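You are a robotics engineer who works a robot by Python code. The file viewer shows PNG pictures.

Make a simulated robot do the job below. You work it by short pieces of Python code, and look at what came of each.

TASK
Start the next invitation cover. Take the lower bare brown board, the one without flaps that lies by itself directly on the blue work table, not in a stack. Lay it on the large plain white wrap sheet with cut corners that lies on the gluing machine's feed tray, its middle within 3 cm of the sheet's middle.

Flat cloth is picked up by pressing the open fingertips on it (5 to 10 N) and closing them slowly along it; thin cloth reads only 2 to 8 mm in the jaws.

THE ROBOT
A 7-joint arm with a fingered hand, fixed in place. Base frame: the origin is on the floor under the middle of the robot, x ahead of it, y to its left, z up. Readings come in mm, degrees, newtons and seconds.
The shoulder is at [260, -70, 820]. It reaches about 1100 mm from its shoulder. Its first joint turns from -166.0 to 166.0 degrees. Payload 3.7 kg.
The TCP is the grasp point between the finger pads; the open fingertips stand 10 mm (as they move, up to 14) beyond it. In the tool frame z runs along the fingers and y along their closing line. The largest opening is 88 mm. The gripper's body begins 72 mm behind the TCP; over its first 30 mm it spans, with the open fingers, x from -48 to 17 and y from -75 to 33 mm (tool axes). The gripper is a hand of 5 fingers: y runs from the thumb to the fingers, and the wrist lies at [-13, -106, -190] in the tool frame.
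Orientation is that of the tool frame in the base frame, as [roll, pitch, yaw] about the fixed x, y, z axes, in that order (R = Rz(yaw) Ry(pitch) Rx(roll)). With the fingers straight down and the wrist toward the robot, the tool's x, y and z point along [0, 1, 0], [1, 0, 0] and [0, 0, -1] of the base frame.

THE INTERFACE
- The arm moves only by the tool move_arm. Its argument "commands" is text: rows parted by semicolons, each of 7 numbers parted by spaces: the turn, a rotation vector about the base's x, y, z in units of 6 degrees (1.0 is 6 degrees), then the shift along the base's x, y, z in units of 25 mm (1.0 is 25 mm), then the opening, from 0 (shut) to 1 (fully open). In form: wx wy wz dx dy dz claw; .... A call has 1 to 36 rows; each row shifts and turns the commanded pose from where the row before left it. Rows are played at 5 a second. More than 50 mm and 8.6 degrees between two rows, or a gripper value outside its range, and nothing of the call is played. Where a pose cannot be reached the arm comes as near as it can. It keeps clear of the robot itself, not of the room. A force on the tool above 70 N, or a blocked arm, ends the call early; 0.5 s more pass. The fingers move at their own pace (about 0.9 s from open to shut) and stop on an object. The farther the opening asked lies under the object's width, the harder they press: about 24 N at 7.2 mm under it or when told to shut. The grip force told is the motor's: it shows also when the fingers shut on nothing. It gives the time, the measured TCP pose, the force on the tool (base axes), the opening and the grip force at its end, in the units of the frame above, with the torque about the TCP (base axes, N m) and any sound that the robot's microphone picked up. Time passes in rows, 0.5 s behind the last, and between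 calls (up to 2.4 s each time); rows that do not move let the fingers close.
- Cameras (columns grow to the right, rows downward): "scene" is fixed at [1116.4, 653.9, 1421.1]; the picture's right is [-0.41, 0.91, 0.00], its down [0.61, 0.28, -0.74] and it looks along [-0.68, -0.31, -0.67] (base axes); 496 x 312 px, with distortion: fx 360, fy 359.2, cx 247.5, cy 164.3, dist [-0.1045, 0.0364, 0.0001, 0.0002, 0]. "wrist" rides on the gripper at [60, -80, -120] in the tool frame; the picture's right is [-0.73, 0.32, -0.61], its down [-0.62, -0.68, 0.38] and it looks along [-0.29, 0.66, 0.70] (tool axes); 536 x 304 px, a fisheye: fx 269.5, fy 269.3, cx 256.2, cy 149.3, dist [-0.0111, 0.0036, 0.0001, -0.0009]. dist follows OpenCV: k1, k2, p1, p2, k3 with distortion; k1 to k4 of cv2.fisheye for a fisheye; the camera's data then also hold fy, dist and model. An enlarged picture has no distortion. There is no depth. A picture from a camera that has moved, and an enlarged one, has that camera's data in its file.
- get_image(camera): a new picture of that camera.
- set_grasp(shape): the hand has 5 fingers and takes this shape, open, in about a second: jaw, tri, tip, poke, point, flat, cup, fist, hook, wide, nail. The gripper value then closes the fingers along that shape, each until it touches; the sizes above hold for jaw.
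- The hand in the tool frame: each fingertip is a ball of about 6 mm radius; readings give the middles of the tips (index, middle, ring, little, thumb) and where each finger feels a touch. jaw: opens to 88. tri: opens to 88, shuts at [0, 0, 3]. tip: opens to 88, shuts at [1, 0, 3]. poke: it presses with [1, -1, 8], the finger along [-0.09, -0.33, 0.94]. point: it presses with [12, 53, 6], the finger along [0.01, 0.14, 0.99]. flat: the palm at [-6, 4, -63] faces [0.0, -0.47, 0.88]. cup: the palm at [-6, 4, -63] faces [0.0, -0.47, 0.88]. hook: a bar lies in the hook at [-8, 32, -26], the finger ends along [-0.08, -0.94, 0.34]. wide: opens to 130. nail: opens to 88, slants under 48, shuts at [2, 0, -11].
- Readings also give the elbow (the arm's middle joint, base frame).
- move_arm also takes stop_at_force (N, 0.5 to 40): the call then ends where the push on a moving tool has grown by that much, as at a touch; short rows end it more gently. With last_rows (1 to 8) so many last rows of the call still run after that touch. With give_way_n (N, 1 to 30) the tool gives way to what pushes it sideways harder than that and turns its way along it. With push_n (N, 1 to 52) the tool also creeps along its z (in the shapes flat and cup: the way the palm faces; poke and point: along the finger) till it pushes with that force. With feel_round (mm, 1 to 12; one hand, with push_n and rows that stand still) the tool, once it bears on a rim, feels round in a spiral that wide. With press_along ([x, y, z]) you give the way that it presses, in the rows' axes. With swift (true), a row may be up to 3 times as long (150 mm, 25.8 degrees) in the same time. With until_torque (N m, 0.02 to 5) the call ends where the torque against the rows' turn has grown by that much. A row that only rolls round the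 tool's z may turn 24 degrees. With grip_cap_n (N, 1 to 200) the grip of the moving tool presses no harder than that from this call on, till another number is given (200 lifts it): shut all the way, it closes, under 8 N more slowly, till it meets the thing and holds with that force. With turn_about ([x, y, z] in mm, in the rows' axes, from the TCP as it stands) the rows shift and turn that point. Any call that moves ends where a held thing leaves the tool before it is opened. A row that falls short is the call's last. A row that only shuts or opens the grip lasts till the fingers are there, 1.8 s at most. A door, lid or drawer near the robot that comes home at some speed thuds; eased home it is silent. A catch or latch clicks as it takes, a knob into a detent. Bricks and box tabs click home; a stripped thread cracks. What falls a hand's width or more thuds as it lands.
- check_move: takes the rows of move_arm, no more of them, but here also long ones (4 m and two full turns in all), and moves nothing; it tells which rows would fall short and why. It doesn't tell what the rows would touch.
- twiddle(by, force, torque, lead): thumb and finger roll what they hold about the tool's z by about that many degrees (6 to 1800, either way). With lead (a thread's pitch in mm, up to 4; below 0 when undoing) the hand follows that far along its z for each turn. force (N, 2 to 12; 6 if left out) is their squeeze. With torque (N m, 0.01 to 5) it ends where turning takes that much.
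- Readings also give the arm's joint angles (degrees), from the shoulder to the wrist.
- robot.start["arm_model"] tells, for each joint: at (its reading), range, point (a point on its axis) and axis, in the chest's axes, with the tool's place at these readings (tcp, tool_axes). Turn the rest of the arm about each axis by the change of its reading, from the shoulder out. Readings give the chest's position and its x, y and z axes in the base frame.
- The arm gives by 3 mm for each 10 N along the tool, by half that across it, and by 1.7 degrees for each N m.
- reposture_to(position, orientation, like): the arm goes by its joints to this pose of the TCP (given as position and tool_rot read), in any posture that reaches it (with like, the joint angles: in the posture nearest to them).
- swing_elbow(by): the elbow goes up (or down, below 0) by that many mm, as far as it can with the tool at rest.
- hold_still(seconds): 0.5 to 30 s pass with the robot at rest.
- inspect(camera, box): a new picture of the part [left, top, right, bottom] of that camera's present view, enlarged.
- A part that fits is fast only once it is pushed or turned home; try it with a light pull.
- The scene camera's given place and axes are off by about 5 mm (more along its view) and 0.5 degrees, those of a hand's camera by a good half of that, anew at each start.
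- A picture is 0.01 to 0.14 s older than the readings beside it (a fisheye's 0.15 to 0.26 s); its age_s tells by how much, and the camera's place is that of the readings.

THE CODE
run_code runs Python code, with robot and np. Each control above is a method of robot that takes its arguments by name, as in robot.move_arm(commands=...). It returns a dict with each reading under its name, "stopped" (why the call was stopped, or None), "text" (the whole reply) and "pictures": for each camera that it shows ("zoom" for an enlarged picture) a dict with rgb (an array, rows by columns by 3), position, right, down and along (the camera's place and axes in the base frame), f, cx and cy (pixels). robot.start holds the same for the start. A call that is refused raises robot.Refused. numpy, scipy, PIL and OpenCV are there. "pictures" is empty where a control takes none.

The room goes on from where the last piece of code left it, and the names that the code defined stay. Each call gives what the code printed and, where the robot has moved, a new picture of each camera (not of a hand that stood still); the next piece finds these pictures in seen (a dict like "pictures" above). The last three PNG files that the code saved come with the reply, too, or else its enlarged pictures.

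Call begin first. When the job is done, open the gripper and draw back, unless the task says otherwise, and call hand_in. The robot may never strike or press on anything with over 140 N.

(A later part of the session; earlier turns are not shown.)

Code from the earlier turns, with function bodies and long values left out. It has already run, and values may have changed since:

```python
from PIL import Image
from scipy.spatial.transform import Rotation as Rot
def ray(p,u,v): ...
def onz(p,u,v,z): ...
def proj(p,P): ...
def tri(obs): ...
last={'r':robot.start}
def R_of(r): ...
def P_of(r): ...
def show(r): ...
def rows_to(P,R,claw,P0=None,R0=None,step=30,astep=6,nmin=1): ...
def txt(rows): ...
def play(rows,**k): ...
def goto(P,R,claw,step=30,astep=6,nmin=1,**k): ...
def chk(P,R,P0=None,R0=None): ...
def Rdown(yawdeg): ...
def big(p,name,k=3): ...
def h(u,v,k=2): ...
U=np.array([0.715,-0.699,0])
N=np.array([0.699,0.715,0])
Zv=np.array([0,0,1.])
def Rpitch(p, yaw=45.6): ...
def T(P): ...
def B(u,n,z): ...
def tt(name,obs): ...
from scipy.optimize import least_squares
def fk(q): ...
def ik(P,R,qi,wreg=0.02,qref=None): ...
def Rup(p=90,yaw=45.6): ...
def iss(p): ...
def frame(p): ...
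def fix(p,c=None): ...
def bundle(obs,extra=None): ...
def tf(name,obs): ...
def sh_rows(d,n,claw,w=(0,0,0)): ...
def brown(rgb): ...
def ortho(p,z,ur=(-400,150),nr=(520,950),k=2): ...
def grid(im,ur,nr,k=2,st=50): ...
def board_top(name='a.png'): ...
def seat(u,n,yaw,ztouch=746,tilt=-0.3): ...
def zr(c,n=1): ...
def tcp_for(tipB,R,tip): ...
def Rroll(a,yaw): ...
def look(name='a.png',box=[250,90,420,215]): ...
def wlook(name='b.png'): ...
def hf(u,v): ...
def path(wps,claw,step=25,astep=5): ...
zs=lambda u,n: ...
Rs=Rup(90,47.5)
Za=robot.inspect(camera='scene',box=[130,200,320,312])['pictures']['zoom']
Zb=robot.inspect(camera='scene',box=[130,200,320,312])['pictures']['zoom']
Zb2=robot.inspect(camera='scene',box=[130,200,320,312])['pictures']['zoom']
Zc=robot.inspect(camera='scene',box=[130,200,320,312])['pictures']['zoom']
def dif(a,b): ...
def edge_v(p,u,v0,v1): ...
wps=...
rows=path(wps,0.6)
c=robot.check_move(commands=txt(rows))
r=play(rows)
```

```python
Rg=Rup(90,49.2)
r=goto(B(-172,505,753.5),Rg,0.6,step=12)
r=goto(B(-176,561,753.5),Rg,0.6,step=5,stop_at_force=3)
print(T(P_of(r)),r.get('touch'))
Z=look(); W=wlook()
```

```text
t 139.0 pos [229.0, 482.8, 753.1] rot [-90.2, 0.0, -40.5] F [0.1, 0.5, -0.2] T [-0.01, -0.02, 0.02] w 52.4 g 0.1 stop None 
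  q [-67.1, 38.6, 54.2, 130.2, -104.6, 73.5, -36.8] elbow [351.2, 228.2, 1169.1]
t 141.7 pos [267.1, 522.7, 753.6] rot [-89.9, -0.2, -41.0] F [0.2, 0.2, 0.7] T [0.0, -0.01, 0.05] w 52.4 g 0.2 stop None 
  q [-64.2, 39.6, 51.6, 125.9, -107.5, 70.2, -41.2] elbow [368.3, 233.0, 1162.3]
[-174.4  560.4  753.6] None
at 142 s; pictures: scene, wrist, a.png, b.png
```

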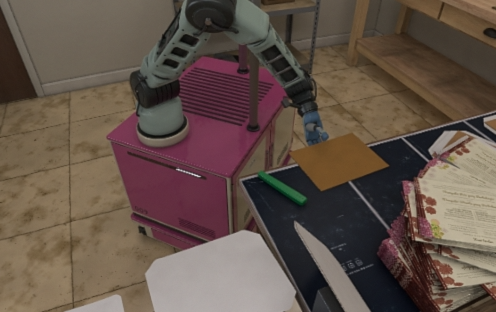

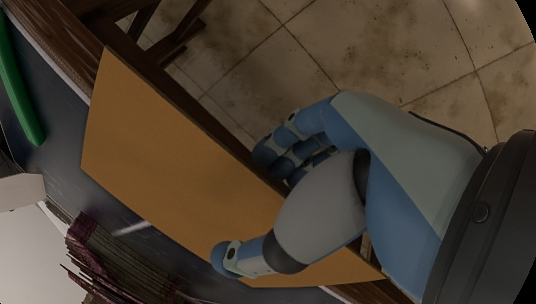

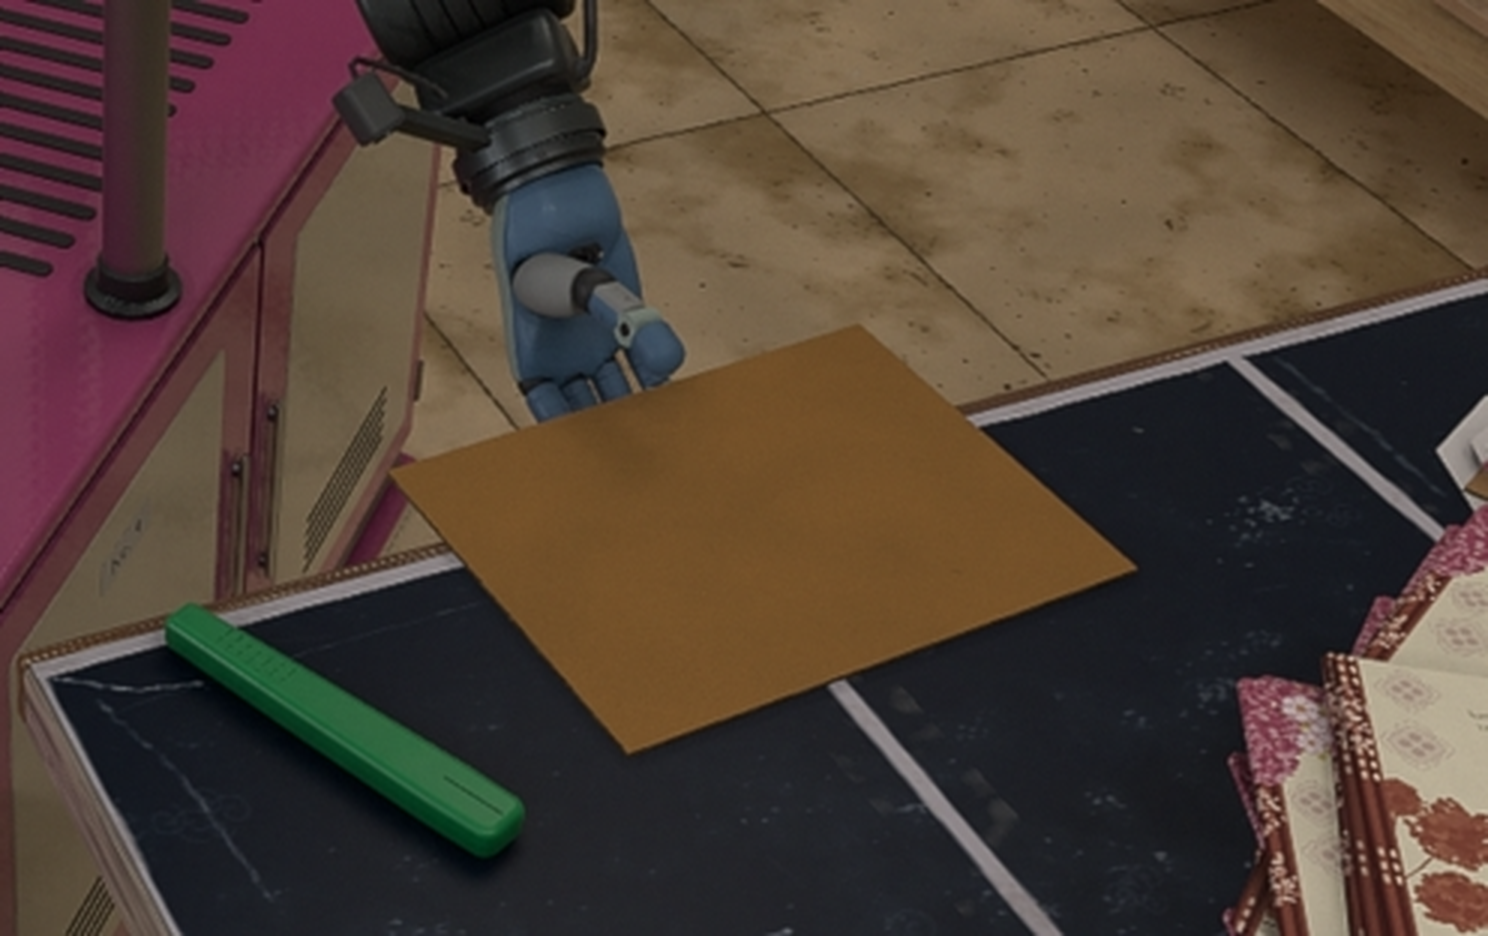

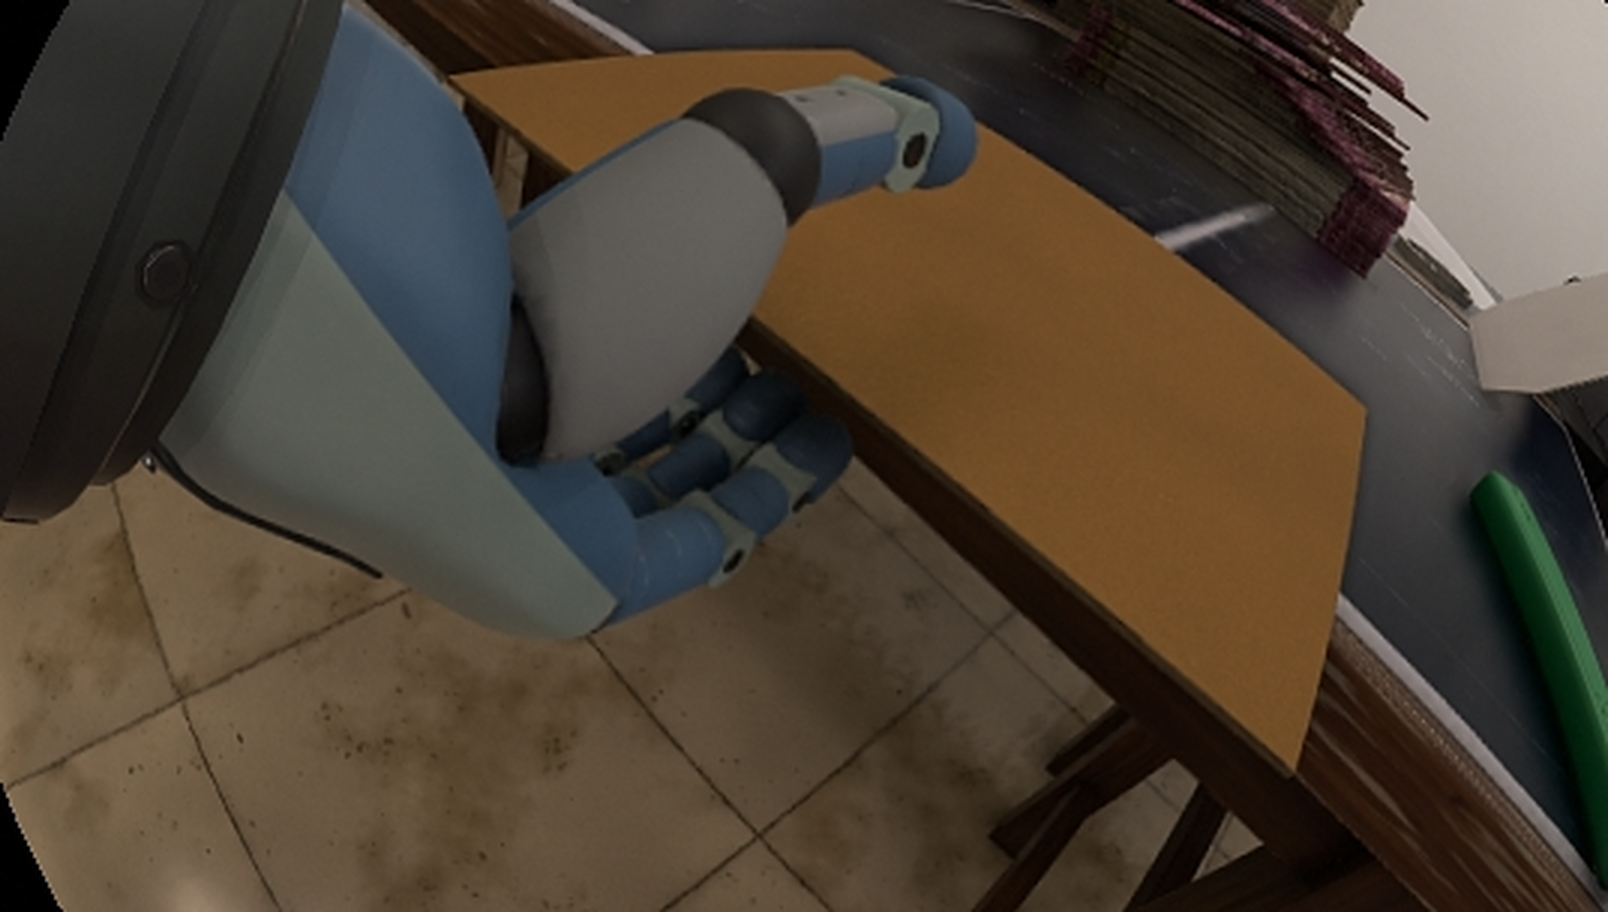

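```python
r=play([[0,0,0,0,0,0,c] for c in (0.5,0.4,0.3,0.22,0.15,0.1,0.05,0,0,0)])
print(r.get('touch'))
r=goto(P_of(r)+[0,0,18],None,0,step=3)
r=robot.hold_still(seconds=1.5); last['r']=r; print(r.get('touch'),r['fingertips'],r['mean force'])
Z=look(); W=wlook()
```

```text
t 145.6 pos [267.0, 522.5, 753.5] rot [-89.9, -0.3, -40.8] F [0.2, 0.2, 0.2] T [-0.05, -0.03, 0.0] w 4.3 g 24.2 stop None 
  q [-64.2, 39.6, 51.6, 125.9, -107.4, 70.2, -41.3] elbow [368.3, 233.0, 1162.3]
[[10.5, 1.7, 2.5], [-7.5, 1.8, 1.8], [-23.0, 2.0, -1.0], [-35.5, 2.3, -10.7], [3.2, -0.1, 0.8]]
t 147.3 pos [267.3, 523.8, 772.6] rot [-89.9, -0.3, -40.8] F [-0.7, -0.4, 0.0] T [-0.01, 0.05, -0.03] w 4.0 g 24.4 stop None 
  q [-62.8, 37.9, 53.4, 125.5, -105.6, 69.6, -43.5] elbow [369.6, 217.0, 1173.9]
[[4.9, 4.6, 2.6], [-8.1, 2.0, 2.3], [-21.5, 0.8, 0.4], None, [1.3, 0.5, -0.1]] [[4.7, 7.1, 3.3], [-8.2, 5.7, 2.4], [-23.1, 3.9, -0.1], [-36.2, 5.3, -9.4], [1.1, -1.9, 0.2]] [0.24, -0.09, -0.57]
at 149 s; pictures: scene, wrist, a.png, b.png
```

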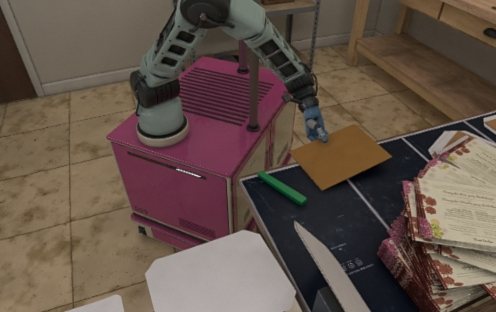

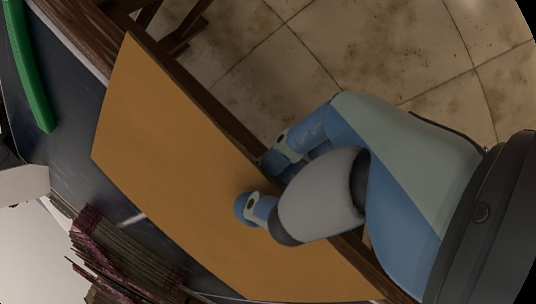

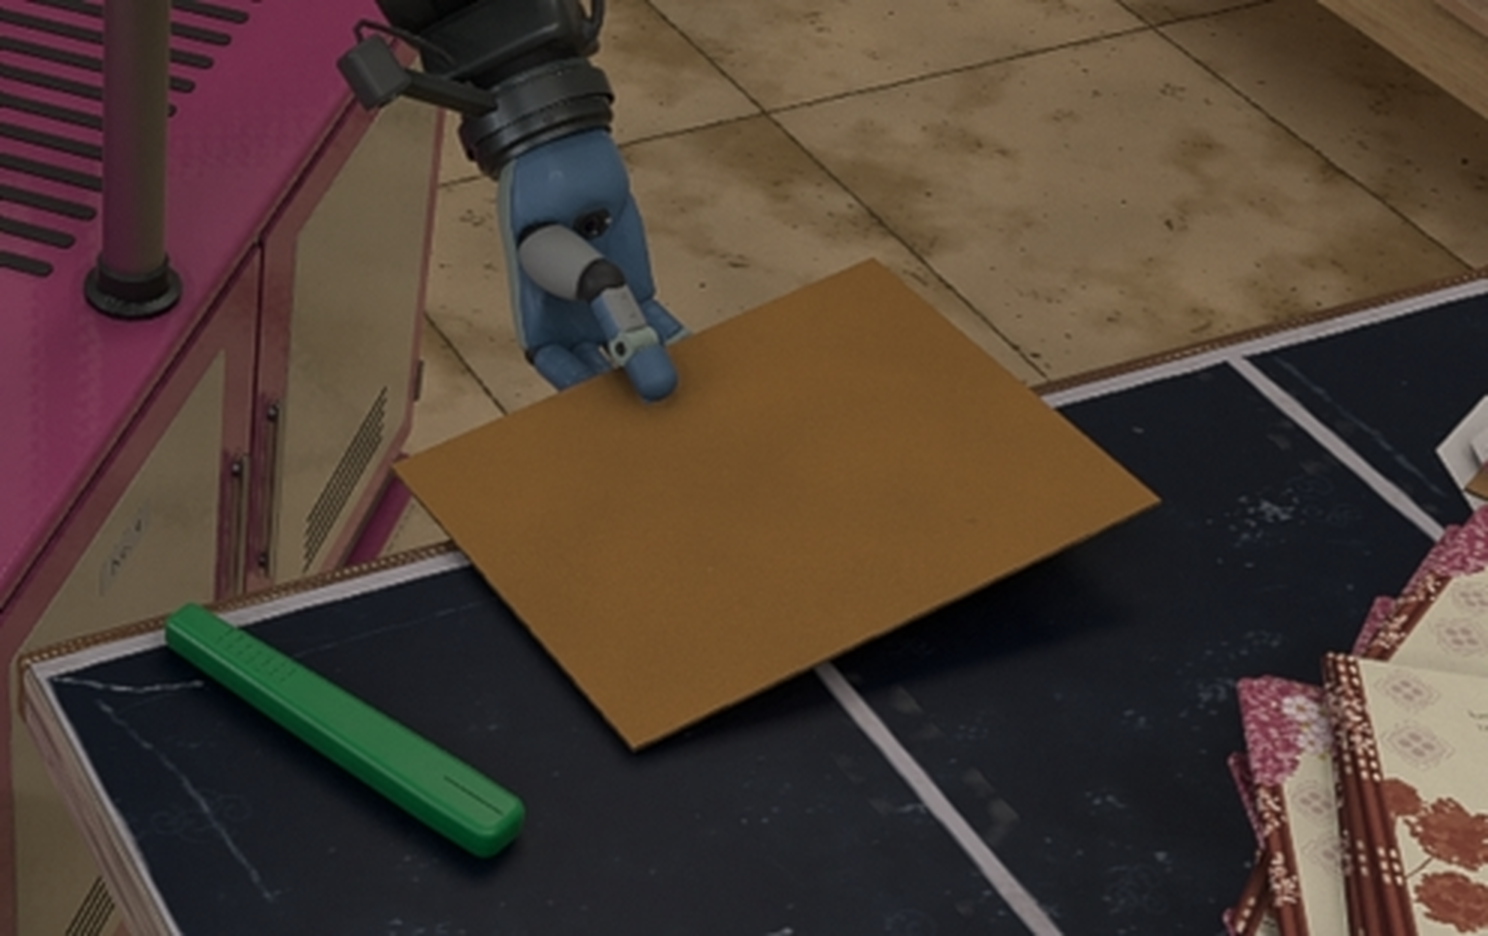

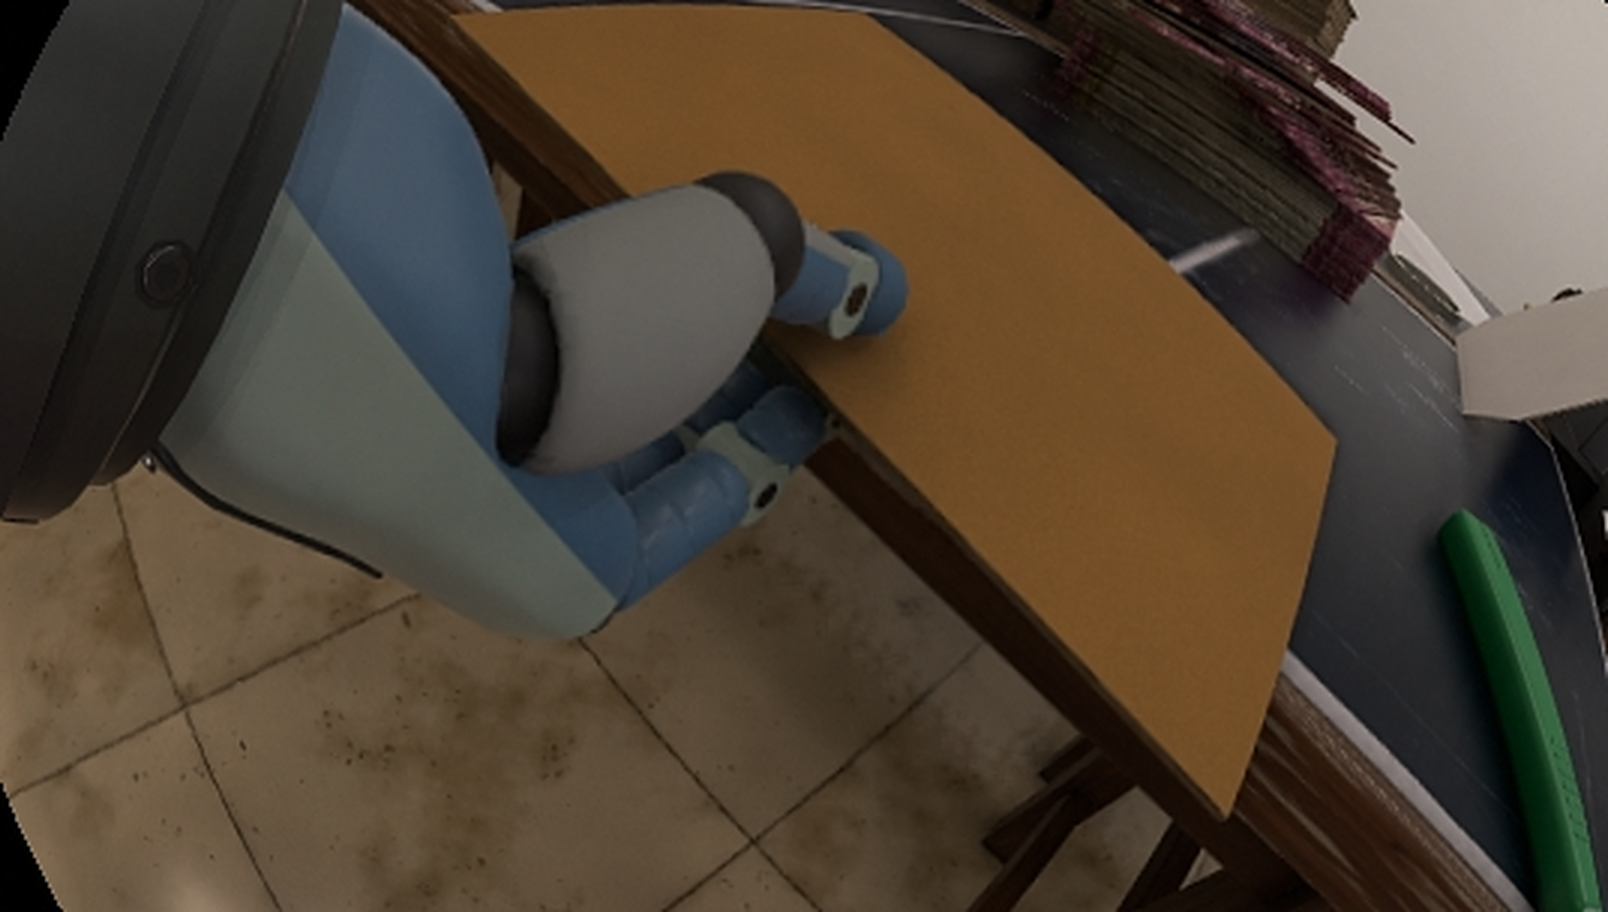

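```python
r=goto(B(-175,565,815),Rg,0,step=5)
r=goto(B(-175,600,830),Rg,0,step=6)
r=robot.hold_still(seconds=1.0); last['r']=r; print(r.get('touch'),r['fingertips'],r['mean force'])
Wa=robot.get_image(camera='wrist')['pictures']['wrist']
r=robot.hold_still(seconds=4.0); last['r']=r; print(r.get('touch'),r['fingertips'],r['mean force'])
Z=look(); W=wlook()
Image.fromarray(dif(Wa,W)[::-1,::-1]).resize((1072,608)).save('c.png')
```

```text
t 150.8 pos [269.3, 527.2, 814.3] rot [-89.9, 0.2, -40.9] F [-0.5, -0.1, -1.0] T [-0.03, 0.02, -0.03] w 4.4 g 24.2 stop None 
  q [-60.3, 32.9, 55.8, 124.3, -101.2, 66.7, -48.1] elbow [364.6, 186.4, 1199.5]
t 152.7 pos [294.9, 549.2, 829.1] rot [-90.0, 0.2, -40.8] F [-0.5, -0.1, -1.0] T [-0.03, 0.04, -0.01] w 4.4 g 24.3 stop None 
  q [-57.7, 32.4, 55.2, 121.0, -100.9, 63.7, -52.9] elbow [374.5, 178.3, 1200.2]
[[6.8, 4.8, 2.9], [-7.6, 2.7, 1.0], [-21.8, 1.2, 0.4], None, [1.1, 1.4, 0.0]] [[6.6, 6.9, 2.3], [-9.0, 5.6, 0.8], [-23.1, 5.2, -0.1], [-35.6, 4.2, -10.7], [1.5, -2.5, 0.0]] [0.07, 0.04, -0.42]
[[5.7, 3.6, 3.0], [-7.4, 2.2, 1.2], [-22.0, -0.5, 0.3], None, [0.7, 1.2, 0.1]] [[6.6, 6.9, 2.3], [-9.0, 5.6, 0.8], [-23.1, 5.2, -0.1], [-35.6, 4.2, -10.7], [1.5, -2.5, 0.0]] [-0.04, -0.08, -0.6]
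at 158 s; pictures: scene, wrist, a.png, b.png, c.png
```

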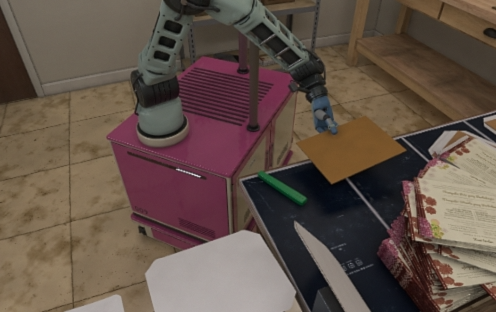

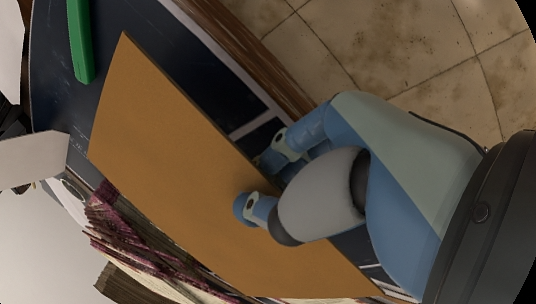

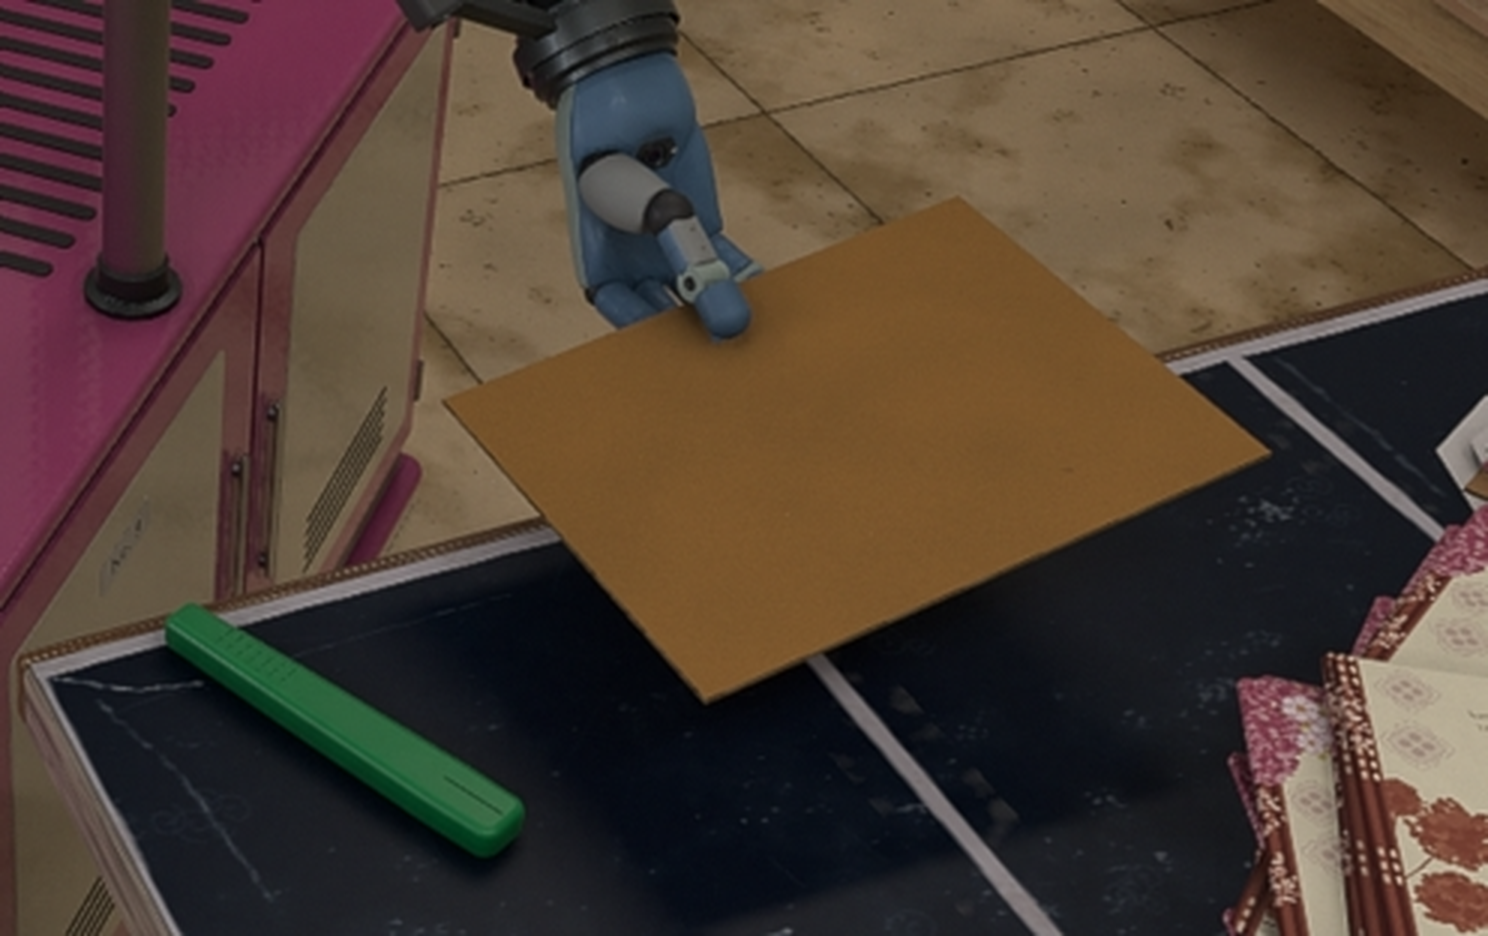

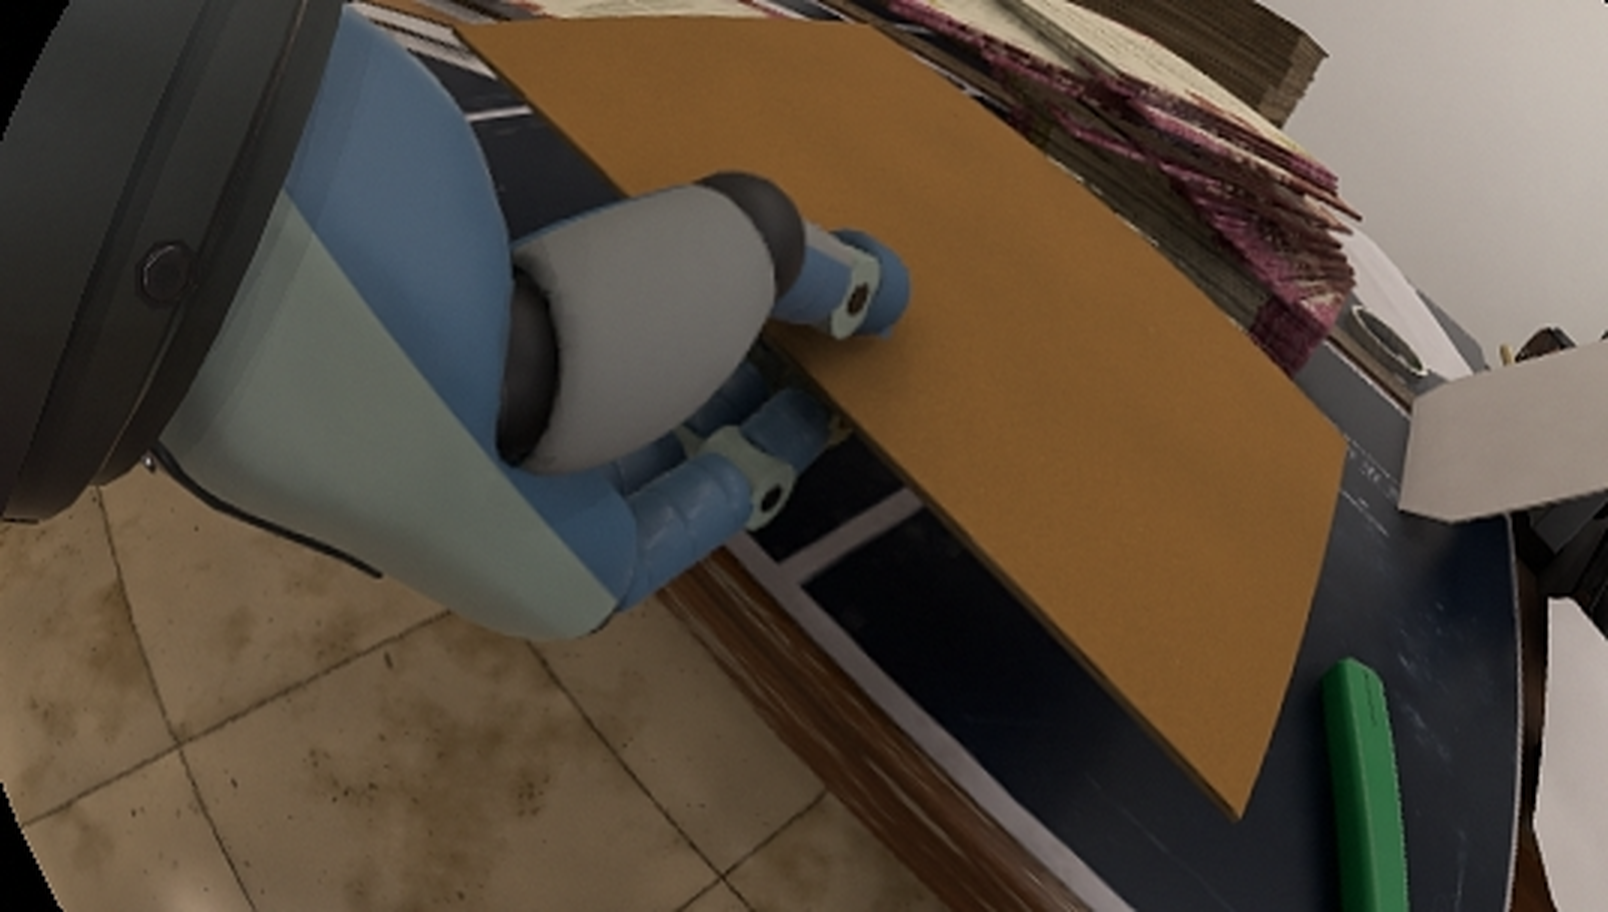

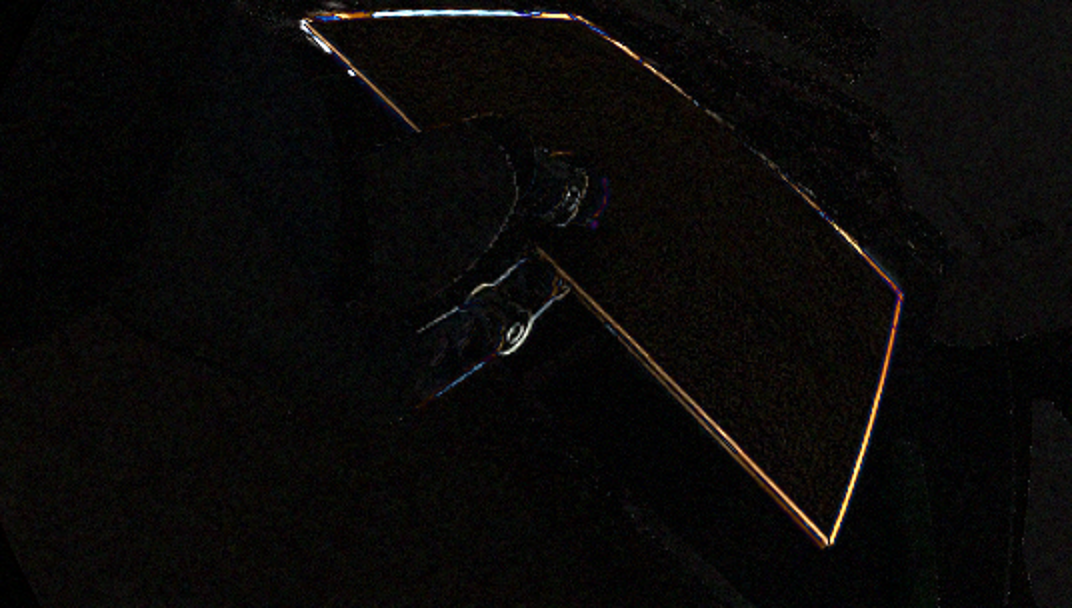

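```python
BL=np.array([[115.7,-85.6,0],[115.7,85.6,0],[-115.7,85.6,0],[-115.7,-85.6,0]]) # nr fr fl nl
def fitboard(ob,P0,R0):
    def f(x):
        Pw=Rot.from_rotvec(x[3:],degrees=True).apply(R0.apply(BL))+x[:3]
        return np.concatenate([(proj(fix(p),Pw[i])[0]-[u,v])/p['f']*300 for p,i,u,v in ob])
    s=least_squares(f,np.r_[P0,0,0,0]); Rb=Rot.from_rotvec(s.x[3:],degrees=True)*R0
    print('centre',T(s.x[:3]),'tilt(about u,about n,yaw)',(RT.inv()*Rb).as_euler('xyz',degrees=True),'res',np.abs(s.fun).max().round(2))
    return s.x[:3],Rb
RT=Rot.from_matrix(np.stack([U,N,Zv],1))
Pb,Rb=fitboard([(Z,0,*h(443,402,3)),(Z,1,*h(706,702,3)),(Z,2,*h(1272,452,3)),(Z,3,*h(958,197,3)),(W,0,*hf(1244,815)),(W,1,*hf(1346,439)),(W,2,*hf(872,25)),(W,3,*hf(452,26))],B(-180,665,830),RT)
Rt_=R_of(last['r']); Pbt=Rt_.inv().apply(Pb-P_of(last['r'])); Rbt=Rt_.inv()*Rb; print(Pbt)
def tool_for(Pc,Rc):
    Rt=Rc*Rbt.inv(); return Pc-Rt.apply(Pbt),Rt
Rlev=lambda pitch,yaw=1.9: RT*Rot.from_euler('xyz',[pitch,0,yaw],degrees=True)
wps=[tool_for(B(-120,720,890),Rlev(0)),tool_for(B(100,755,900),Rlev(2)),tool_for(B(257,785,870),Rlev(5)),tool_for(B(257,800,815),Rlev(7))]
for P,R in wps: print(T(P),R.as_euler('xyz',degrees=True))
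rows=path(wps,0,step=16,astep=3); print(len(rows)); print(robot.check_move(commands=txt(path(wps,0,step=30)))['text'])
```

```text
centre [-181.7  666.6  831.2] tilt(about u,about n,yaw) [-0.8  6.7  2.9] res 1.79
[-4.4 -2.2 68.4]
[-112.4  651.8  887.5] [-89.2  -6.7 -42. ]
[107.5 686.9 895.1] [-87.2  -6.7 -42.2]
[264.5 717.2 861.5] [-84.2  -6.7 -42.6]
[264.5 732.6 804.1] [-82.2  -6.7 -42.8]
36
every row is in reach
fingertips at the last pose, as now bent (base frame): [[709.0, 338.0, 799.0], [696.0, 347.0, 798.0], [685.0, 355.0, 797.0], [669.0, 356.0, 796.0], [701.0, 339.0, 808.0]]
at 158 s; pictures: scene, wrist
```

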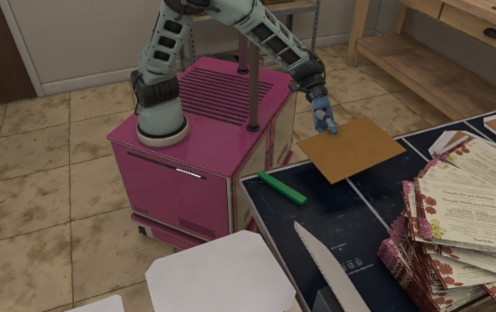

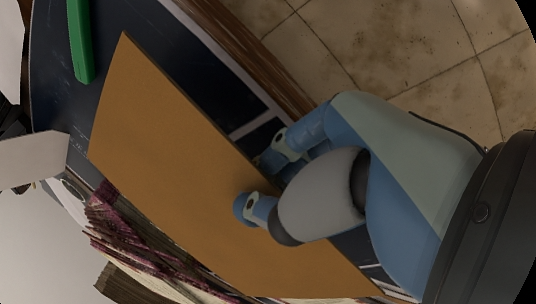

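```python
r=play(rows); print(r.get('touch'))
r=robot.hold_still(seconds=0.5); last['r']=r
Z=look(box=[110,160,340,312]); W=wlook()
```

```text
t 165.3 pos [702.0, 339.8, 803.8] rot [-82.3, -6.6, -42.7] F [-0.3, -0.1, -0.9] T [-0.05, 0.0, 0.01] w 3.8 g 24.4 stop None 
  q [1.0, 29.2, 52.3, 137.0, -158.9, 41.9, -42.2] elbow [511.5, -39.4, 1216.1]
[[5.0, 2.7, 3.2], [-8.1, 2.3, 2.6], [-22.3, 0.4, -0.3], None, [0.1, 1.0, 1.0]]
at 166 s; pictures: scene, wrist, a.png, b.png
```

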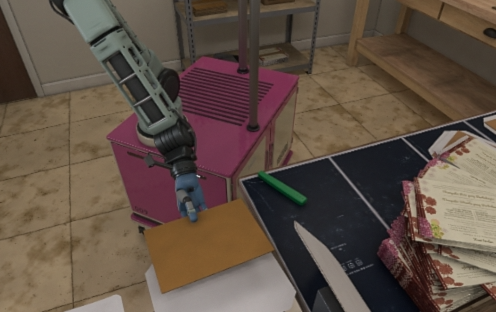

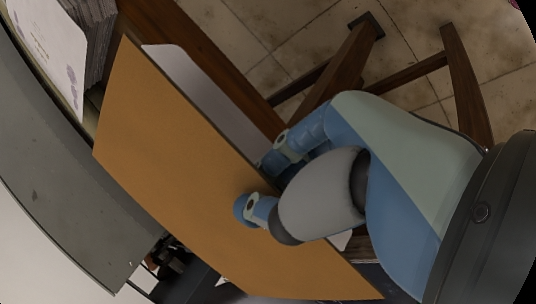

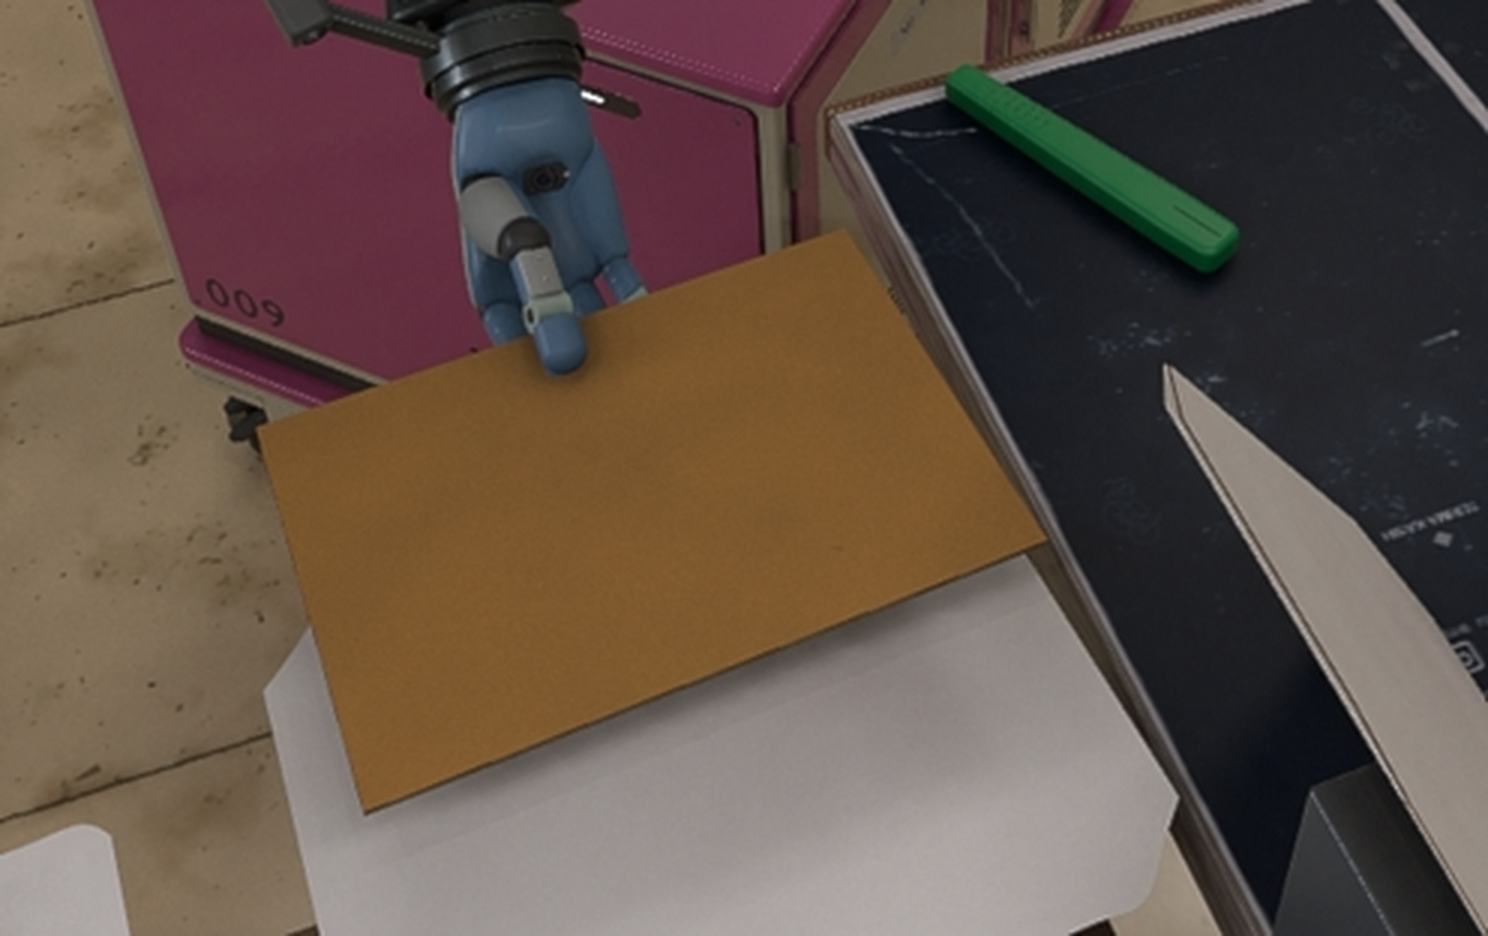

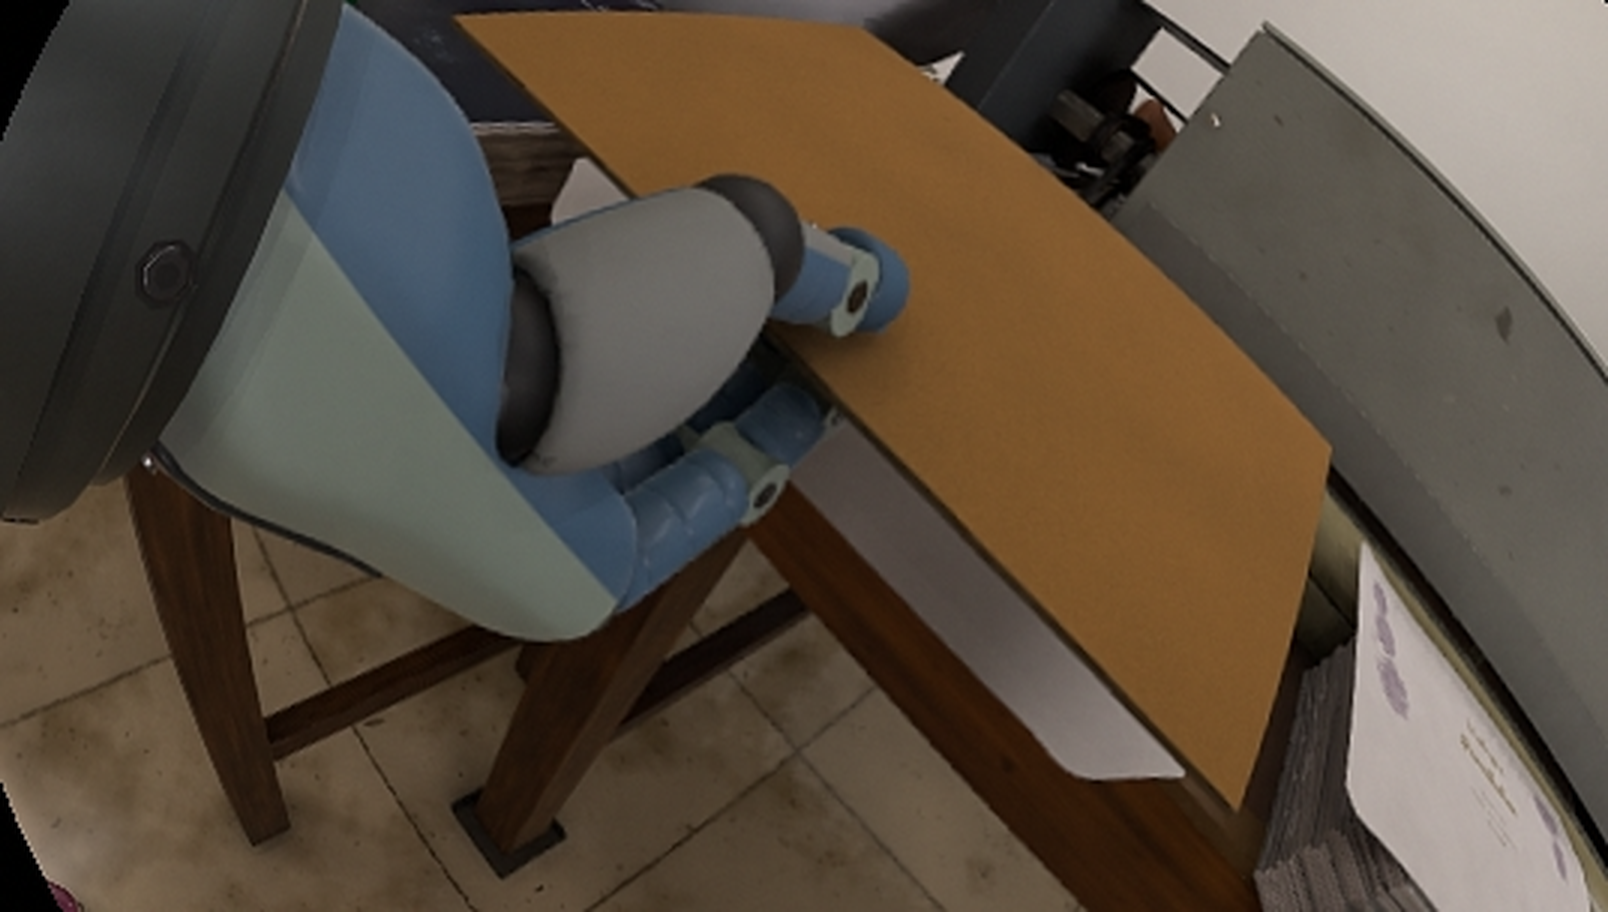

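```python
Pb,Rb=fitboard([(Z,0,*h(257,430,3)),(Z,1,*h(365,812,3)),(Z,2,*h(1047,541,3)),(Z,3,*h(843,228,3)),(W,0,*hf(1242,808)),(W,1,*hf(1331,447)),(W,2,*hf(864,29)),(W,3,*hf(455,16))],B(257,800,815),RT)
print('sheet rn',tf('rn',[(Z,*h(264,691,3)),(W,*hf(1186,775))]) is None)
Rt_=R_of(last['r']); Pbt=Rt_.inv().apply(Pb-P_of(last['r'])); Rbt=Rt_.inv()*Rb; print(Pbt)
P1,R1=tool_for(B(259,808,763),Rlev(7.1)); print(T(P1),R1.as_euler('xyz',degrees=True))
r=goto(P1,R1,0,step=5,astep=1,stop_at_force=3); print(T(P_of(r)),r.get('touch'))
Z=look(box=[110,160,340,312]); W=wlook()
```

```text
centre [256.  801.5 812.9] tilt(about u,about n,yaw) [5.  0.8 2.7] res 1.11
rn [394.6 793.9 750.6] [0.4, 0.4]
sheet rn False
[-4.1 -0.  68.4]
[265.3 740.5 751.9] [-80.2  -7.3 -43.7]
t 168.5 pos [708.4, 343.0, 750.7] rot [-80.3, -7.5, -43.8] F [-0.5, -0.8, 0.0] T [-0.02, 0.02, 0.0] w 3.8 g 23.7 stop None 
  q [-3.2, 38.8, 48.1, 137.1, -162.7, 53.1, -43.5] elbow [570.5, -21.7, 1165.8]
[266.7 740.4 750.7] [[4.5, 2.6, 2.5], [-8.0, 2.6, 1.2], [-23.5, 0.0, 0.1], None, [0.3, 0.8, 0.1]]
at 168 s; pictures: scene, wrist, a.png, b.png
```

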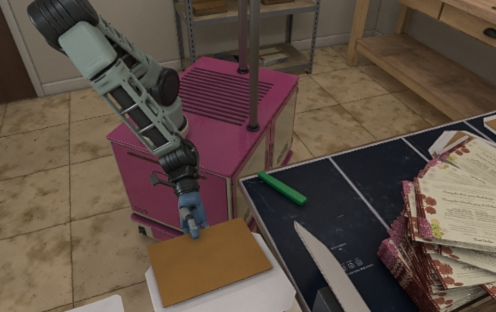

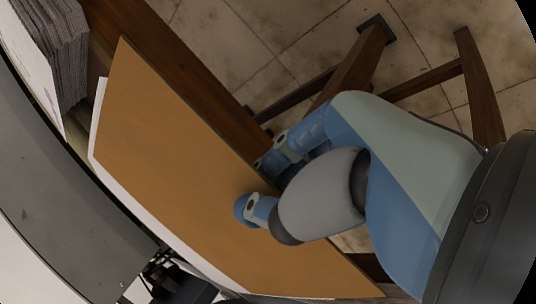

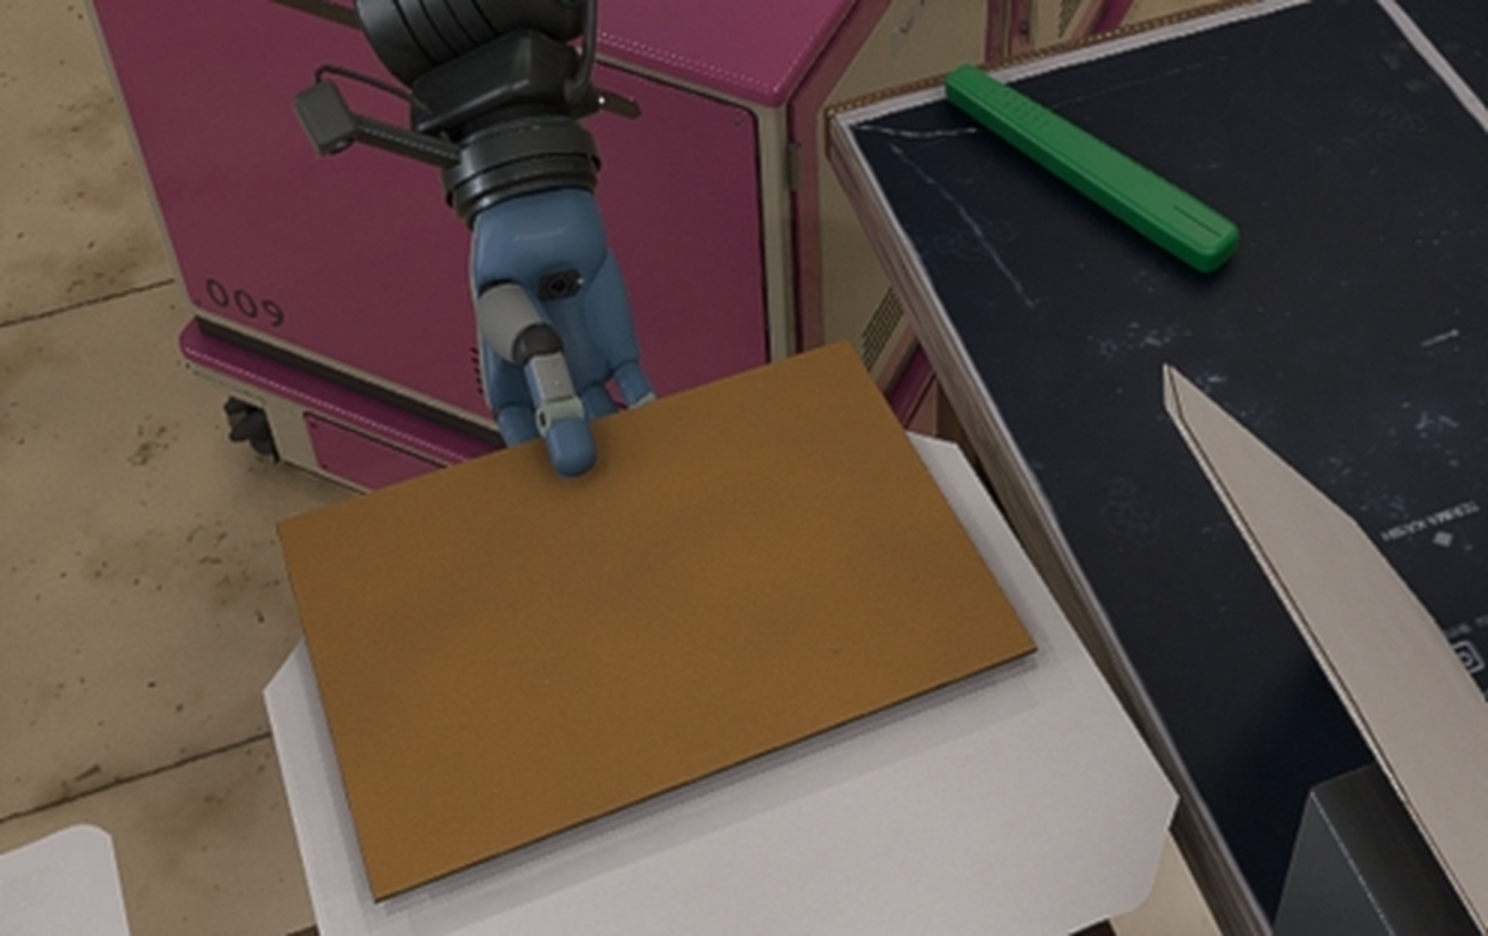

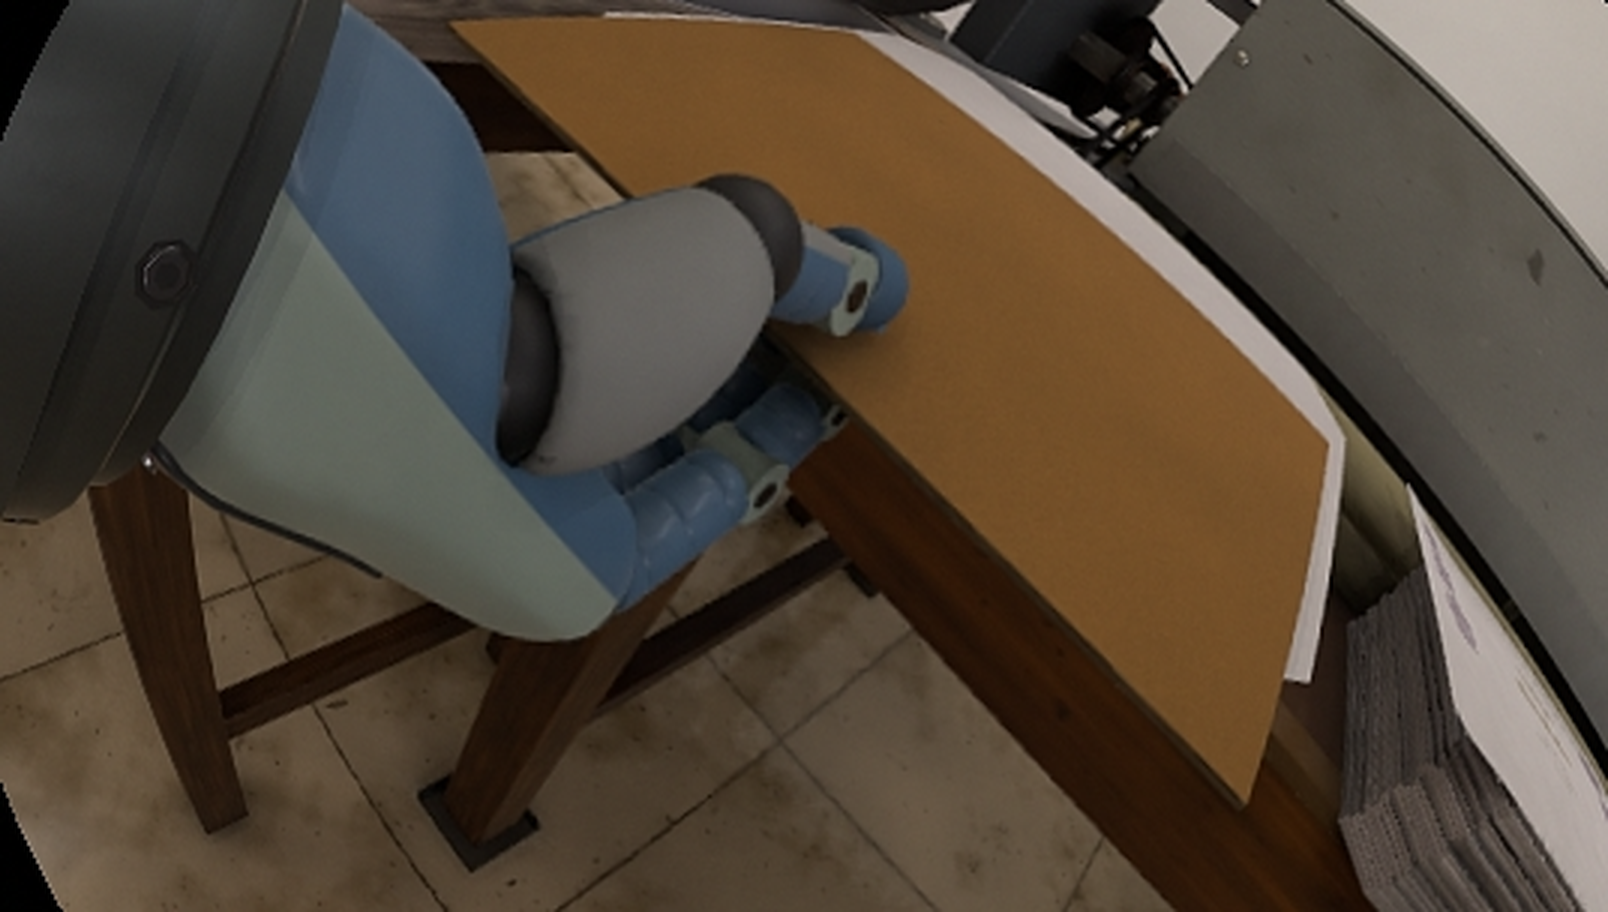

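```python
Pb,Rb=fitboard([(Z,0,*h(276,524,3)),(Z,1,*h(377,900,3)),(Z,2,*h(1037,649,3)),(Z,3,*h(845,340,3)),(W,0,*hf(1248,805)),(W,1,*hf(1328,443)),(W,2,*hf(854,34)),(W,3,*hf(451,21))],B(257,800,765),RT)
r=goto(P_of(last['r'])+B(-1,1,-9),None,0,step=1,stop_at_force=2); print(T(P_of(r)),r.get('touch'))
Z=look(box=[110,160,340,312]); W=wlook()
```

```text
centre [258.8 806.7 761.1] tilt(about u,about n,yaw) [ 6.4 -0.8  2.2] res 0.75
t 170.6 pos [707.8, 343.3, 742.9] rot [-80.2, -7.4, -43.9] F [0.1, 0.4, 0.0] T [0.03, 0.01, 0.0] w 3.7 g 24.5 stop None 
  q [-3.7, 40.0, 47.6, 137.1, -163.4, 54.3, -43.5] elbow [580.3, -21.7, 1157.9]
[266.1 740.2 742.9] [[5.8, 3.0, 1.8], [-8.1, 2.4, 2.4], [-24.0, -0.5, -0.1], None, [0.4, 2.0, 0.8]]
at 171 s; pictures: scene, wrist, a.png, b.png
```

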